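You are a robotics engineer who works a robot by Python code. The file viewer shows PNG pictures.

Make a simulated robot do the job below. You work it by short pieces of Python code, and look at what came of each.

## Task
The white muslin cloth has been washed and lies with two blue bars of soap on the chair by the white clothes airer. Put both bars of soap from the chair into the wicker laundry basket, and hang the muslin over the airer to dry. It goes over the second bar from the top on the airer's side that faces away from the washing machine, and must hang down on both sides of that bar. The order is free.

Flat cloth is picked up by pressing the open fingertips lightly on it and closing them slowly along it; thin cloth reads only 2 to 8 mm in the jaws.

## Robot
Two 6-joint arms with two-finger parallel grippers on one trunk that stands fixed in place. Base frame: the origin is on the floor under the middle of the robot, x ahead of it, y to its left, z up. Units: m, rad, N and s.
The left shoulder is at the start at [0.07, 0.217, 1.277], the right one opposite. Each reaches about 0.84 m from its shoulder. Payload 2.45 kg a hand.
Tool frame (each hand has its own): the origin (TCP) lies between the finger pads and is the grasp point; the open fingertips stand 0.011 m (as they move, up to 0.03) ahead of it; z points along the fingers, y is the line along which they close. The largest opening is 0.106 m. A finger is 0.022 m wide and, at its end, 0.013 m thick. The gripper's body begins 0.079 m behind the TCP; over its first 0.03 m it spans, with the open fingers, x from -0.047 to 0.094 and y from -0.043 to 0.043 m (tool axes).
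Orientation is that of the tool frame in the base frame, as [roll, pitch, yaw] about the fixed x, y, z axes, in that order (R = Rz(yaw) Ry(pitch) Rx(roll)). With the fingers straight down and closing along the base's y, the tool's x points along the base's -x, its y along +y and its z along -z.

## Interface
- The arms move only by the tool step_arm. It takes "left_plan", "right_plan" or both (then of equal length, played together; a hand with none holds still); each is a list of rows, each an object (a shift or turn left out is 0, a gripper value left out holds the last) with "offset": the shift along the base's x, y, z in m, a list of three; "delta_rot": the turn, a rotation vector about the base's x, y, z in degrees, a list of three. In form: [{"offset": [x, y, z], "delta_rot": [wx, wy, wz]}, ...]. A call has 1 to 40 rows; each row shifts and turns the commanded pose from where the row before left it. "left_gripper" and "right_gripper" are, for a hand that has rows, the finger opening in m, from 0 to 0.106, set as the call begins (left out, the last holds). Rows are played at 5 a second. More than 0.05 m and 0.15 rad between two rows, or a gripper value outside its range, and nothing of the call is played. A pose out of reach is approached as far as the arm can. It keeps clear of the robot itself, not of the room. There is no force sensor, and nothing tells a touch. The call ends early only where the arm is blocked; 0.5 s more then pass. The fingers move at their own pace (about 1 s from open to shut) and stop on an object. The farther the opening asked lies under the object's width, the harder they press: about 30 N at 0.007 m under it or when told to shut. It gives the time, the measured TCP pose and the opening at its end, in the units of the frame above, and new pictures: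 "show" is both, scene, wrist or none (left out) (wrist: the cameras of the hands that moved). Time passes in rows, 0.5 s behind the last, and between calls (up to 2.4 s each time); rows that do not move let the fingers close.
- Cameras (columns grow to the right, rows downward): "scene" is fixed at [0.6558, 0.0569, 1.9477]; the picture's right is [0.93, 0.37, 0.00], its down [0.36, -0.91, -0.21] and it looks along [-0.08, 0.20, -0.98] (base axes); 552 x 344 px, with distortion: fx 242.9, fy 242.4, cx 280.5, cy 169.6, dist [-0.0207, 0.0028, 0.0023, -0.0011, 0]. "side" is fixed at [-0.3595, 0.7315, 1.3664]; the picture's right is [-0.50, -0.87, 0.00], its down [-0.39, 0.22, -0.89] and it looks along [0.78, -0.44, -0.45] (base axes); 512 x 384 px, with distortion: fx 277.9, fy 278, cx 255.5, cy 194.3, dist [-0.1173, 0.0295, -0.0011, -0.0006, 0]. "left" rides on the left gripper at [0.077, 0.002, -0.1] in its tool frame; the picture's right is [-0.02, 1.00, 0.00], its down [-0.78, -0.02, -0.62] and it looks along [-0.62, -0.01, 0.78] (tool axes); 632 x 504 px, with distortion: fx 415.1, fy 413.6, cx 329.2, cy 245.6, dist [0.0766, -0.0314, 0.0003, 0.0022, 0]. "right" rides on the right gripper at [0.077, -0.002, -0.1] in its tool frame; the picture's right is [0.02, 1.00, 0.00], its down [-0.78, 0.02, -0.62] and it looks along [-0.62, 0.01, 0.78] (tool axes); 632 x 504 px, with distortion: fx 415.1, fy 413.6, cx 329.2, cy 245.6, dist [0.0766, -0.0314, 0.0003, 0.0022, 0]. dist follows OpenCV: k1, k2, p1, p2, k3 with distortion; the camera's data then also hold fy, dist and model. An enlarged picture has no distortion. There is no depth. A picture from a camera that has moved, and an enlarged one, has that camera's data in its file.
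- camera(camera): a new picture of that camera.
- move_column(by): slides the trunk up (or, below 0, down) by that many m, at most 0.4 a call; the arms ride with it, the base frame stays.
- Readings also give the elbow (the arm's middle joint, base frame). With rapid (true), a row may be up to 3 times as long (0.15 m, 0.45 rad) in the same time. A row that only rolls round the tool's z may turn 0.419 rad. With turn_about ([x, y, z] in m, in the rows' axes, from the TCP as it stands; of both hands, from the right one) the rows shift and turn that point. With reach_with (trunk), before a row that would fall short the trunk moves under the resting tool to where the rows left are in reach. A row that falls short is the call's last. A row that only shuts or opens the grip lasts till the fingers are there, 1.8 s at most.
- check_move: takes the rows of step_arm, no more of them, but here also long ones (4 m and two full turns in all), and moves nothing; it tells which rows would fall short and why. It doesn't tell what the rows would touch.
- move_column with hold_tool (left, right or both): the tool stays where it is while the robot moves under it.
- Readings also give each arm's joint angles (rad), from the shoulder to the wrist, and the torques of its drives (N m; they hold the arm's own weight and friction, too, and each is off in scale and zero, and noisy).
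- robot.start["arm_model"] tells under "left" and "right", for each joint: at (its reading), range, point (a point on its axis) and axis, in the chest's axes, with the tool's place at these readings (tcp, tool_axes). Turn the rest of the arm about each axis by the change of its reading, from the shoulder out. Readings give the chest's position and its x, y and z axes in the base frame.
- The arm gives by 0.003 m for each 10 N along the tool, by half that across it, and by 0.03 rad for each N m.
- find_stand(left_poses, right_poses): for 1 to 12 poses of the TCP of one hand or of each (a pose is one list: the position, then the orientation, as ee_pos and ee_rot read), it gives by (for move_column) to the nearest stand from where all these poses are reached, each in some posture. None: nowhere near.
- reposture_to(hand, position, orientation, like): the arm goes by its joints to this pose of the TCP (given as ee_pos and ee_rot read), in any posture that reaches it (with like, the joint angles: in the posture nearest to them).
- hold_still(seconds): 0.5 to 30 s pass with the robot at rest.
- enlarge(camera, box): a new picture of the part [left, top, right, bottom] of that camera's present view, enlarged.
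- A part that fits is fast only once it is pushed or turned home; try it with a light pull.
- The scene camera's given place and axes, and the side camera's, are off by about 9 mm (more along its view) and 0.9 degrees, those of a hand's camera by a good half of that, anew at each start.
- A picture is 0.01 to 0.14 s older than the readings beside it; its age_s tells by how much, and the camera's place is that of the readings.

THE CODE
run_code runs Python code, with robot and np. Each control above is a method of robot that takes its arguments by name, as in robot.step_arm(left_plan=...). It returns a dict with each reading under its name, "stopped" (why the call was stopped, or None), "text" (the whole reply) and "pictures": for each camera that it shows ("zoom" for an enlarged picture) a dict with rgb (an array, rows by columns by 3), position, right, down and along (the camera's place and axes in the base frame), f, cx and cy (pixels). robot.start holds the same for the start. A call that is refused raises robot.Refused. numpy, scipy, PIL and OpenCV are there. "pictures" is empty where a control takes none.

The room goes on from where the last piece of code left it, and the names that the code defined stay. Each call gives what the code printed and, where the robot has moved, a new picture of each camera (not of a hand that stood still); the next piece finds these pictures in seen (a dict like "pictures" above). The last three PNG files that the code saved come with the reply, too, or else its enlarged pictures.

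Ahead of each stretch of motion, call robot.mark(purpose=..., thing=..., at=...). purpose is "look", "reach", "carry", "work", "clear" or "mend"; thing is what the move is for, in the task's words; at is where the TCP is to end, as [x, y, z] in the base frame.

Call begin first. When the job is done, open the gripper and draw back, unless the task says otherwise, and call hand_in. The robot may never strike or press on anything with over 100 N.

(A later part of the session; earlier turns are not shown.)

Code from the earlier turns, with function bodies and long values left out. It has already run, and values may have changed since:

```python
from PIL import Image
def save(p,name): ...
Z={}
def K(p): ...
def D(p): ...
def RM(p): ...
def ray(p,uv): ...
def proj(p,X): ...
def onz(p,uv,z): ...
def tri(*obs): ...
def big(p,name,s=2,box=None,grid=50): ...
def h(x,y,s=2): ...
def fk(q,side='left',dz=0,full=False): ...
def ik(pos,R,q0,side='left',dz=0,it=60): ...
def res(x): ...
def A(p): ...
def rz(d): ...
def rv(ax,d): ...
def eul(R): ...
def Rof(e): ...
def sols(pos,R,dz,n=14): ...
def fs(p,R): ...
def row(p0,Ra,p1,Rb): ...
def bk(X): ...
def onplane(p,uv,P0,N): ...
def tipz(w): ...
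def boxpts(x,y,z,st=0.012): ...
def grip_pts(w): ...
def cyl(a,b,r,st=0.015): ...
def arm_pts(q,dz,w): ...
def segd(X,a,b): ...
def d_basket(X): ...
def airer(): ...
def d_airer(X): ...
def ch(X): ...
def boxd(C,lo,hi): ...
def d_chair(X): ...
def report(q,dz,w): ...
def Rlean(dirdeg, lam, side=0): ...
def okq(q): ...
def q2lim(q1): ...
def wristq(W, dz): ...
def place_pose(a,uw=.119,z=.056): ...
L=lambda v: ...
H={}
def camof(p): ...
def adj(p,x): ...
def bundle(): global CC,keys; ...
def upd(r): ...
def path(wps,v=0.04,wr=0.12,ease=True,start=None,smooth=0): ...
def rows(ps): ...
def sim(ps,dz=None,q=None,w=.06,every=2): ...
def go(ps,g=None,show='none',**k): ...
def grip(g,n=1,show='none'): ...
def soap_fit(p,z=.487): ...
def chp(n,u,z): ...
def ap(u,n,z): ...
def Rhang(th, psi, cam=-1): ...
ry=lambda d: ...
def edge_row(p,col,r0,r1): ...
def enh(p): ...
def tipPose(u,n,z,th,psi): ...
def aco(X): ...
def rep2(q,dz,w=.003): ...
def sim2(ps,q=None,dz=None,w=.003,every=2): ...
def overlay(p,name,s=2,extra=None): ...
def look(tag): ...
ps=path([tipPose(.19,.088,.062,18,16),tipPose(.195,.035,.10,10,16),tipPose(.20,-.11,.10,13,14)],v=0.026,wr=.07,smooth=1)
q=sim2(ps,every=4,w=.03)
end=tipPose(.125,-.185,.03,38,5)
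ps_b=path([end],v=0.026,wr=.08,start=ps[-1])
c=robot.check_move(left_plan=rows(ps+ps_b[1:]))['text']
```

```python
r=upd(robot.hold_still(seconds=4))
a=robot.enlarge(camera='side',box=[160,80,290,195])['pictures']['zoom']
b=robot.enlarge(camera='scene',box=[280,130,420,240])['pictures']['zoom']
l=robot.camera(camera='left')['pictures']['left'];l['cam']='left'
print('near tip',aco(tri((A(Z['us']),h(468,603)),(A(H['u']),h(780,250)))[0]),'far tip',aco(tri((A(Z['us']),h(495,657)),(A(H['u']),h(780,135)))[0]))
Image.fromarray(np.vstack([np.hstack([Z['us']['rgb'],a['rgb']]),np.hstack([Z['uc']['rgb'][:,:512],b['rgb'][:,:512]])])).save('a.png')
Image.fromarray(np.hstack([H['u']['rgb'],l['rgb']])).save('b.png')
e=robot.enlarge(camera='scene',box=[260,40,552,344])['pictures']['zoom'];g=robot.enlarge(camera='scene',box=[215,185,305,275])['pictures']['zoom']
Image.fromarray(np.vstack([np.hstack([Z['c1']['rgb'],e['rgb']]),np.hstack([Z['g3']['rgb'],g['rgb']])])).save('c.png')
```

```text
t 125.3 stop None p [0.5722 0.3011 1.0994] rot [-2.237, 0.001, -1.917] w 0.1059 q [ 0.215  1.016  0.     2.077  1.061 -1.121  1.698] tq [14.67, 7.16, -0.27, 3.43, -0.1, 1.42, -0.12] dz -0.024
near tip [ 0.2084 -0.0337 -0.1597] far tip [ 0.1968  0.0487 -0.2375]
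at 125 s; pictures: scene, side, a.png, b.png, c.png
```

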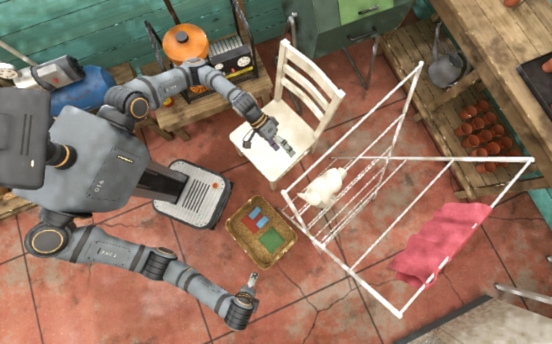

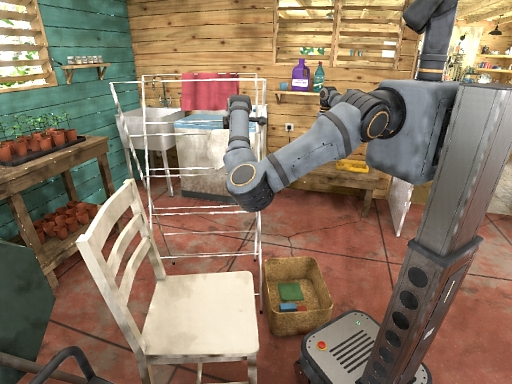

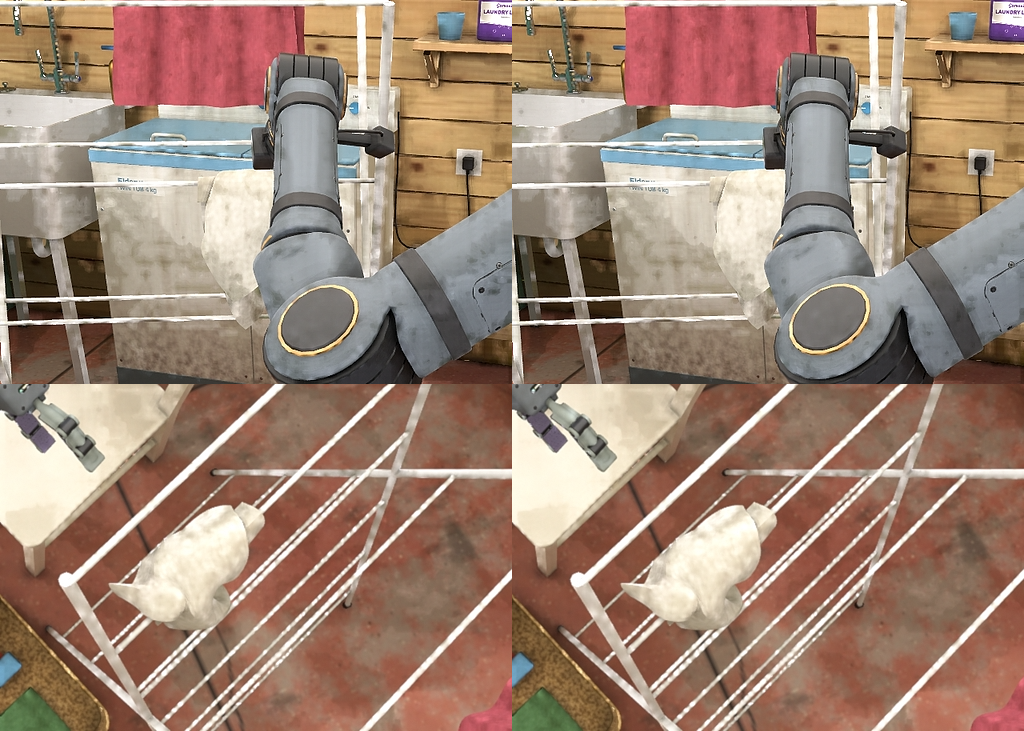

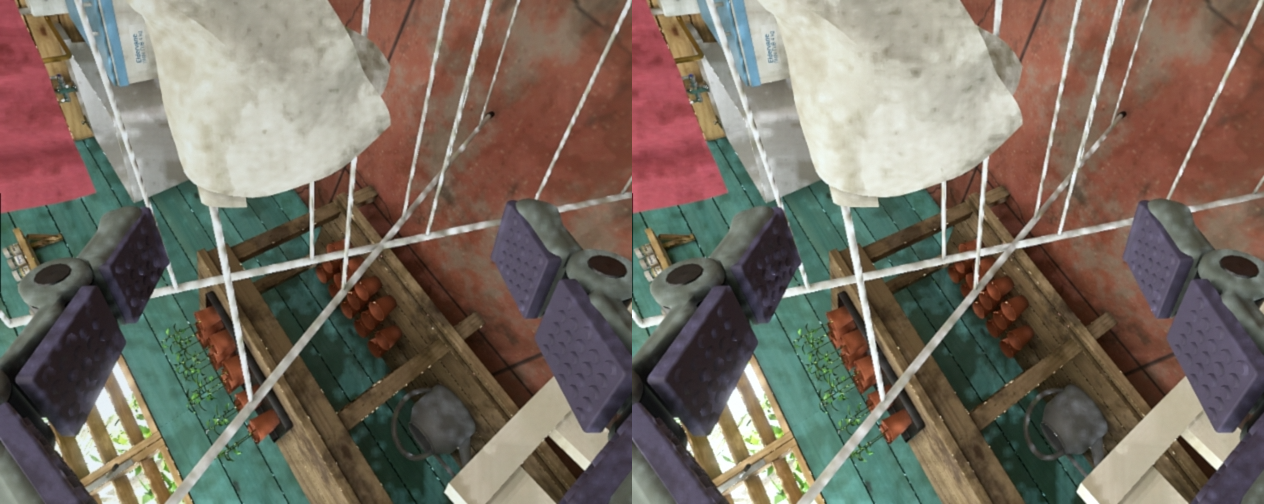

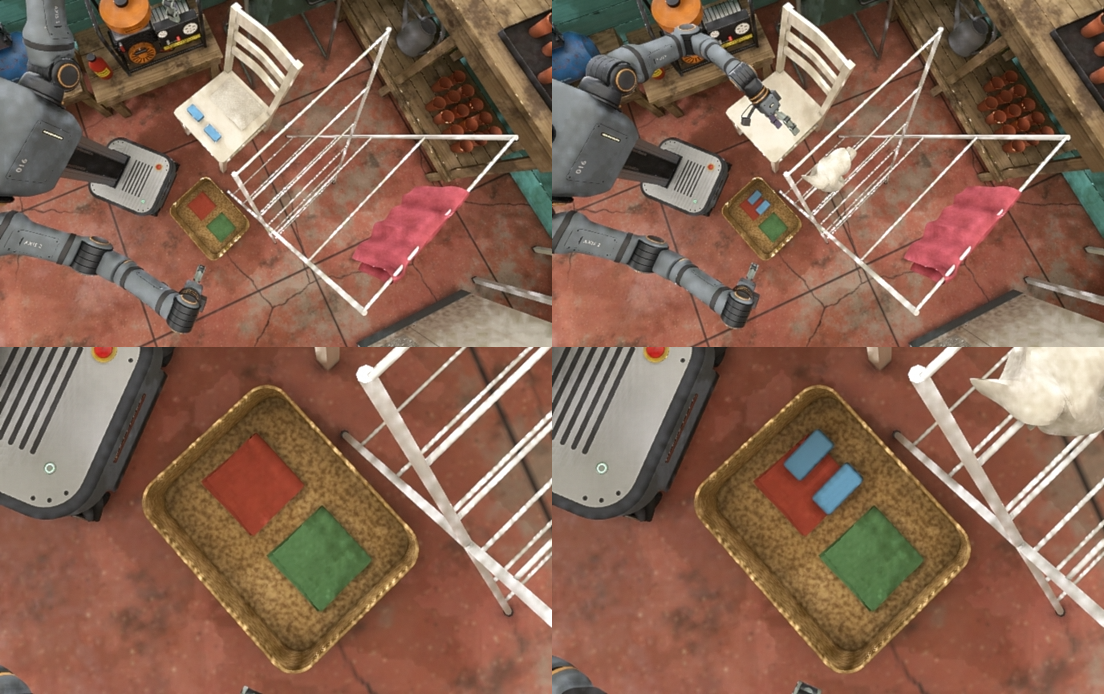

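Request:
hand_in()

```text
Handed in.
```

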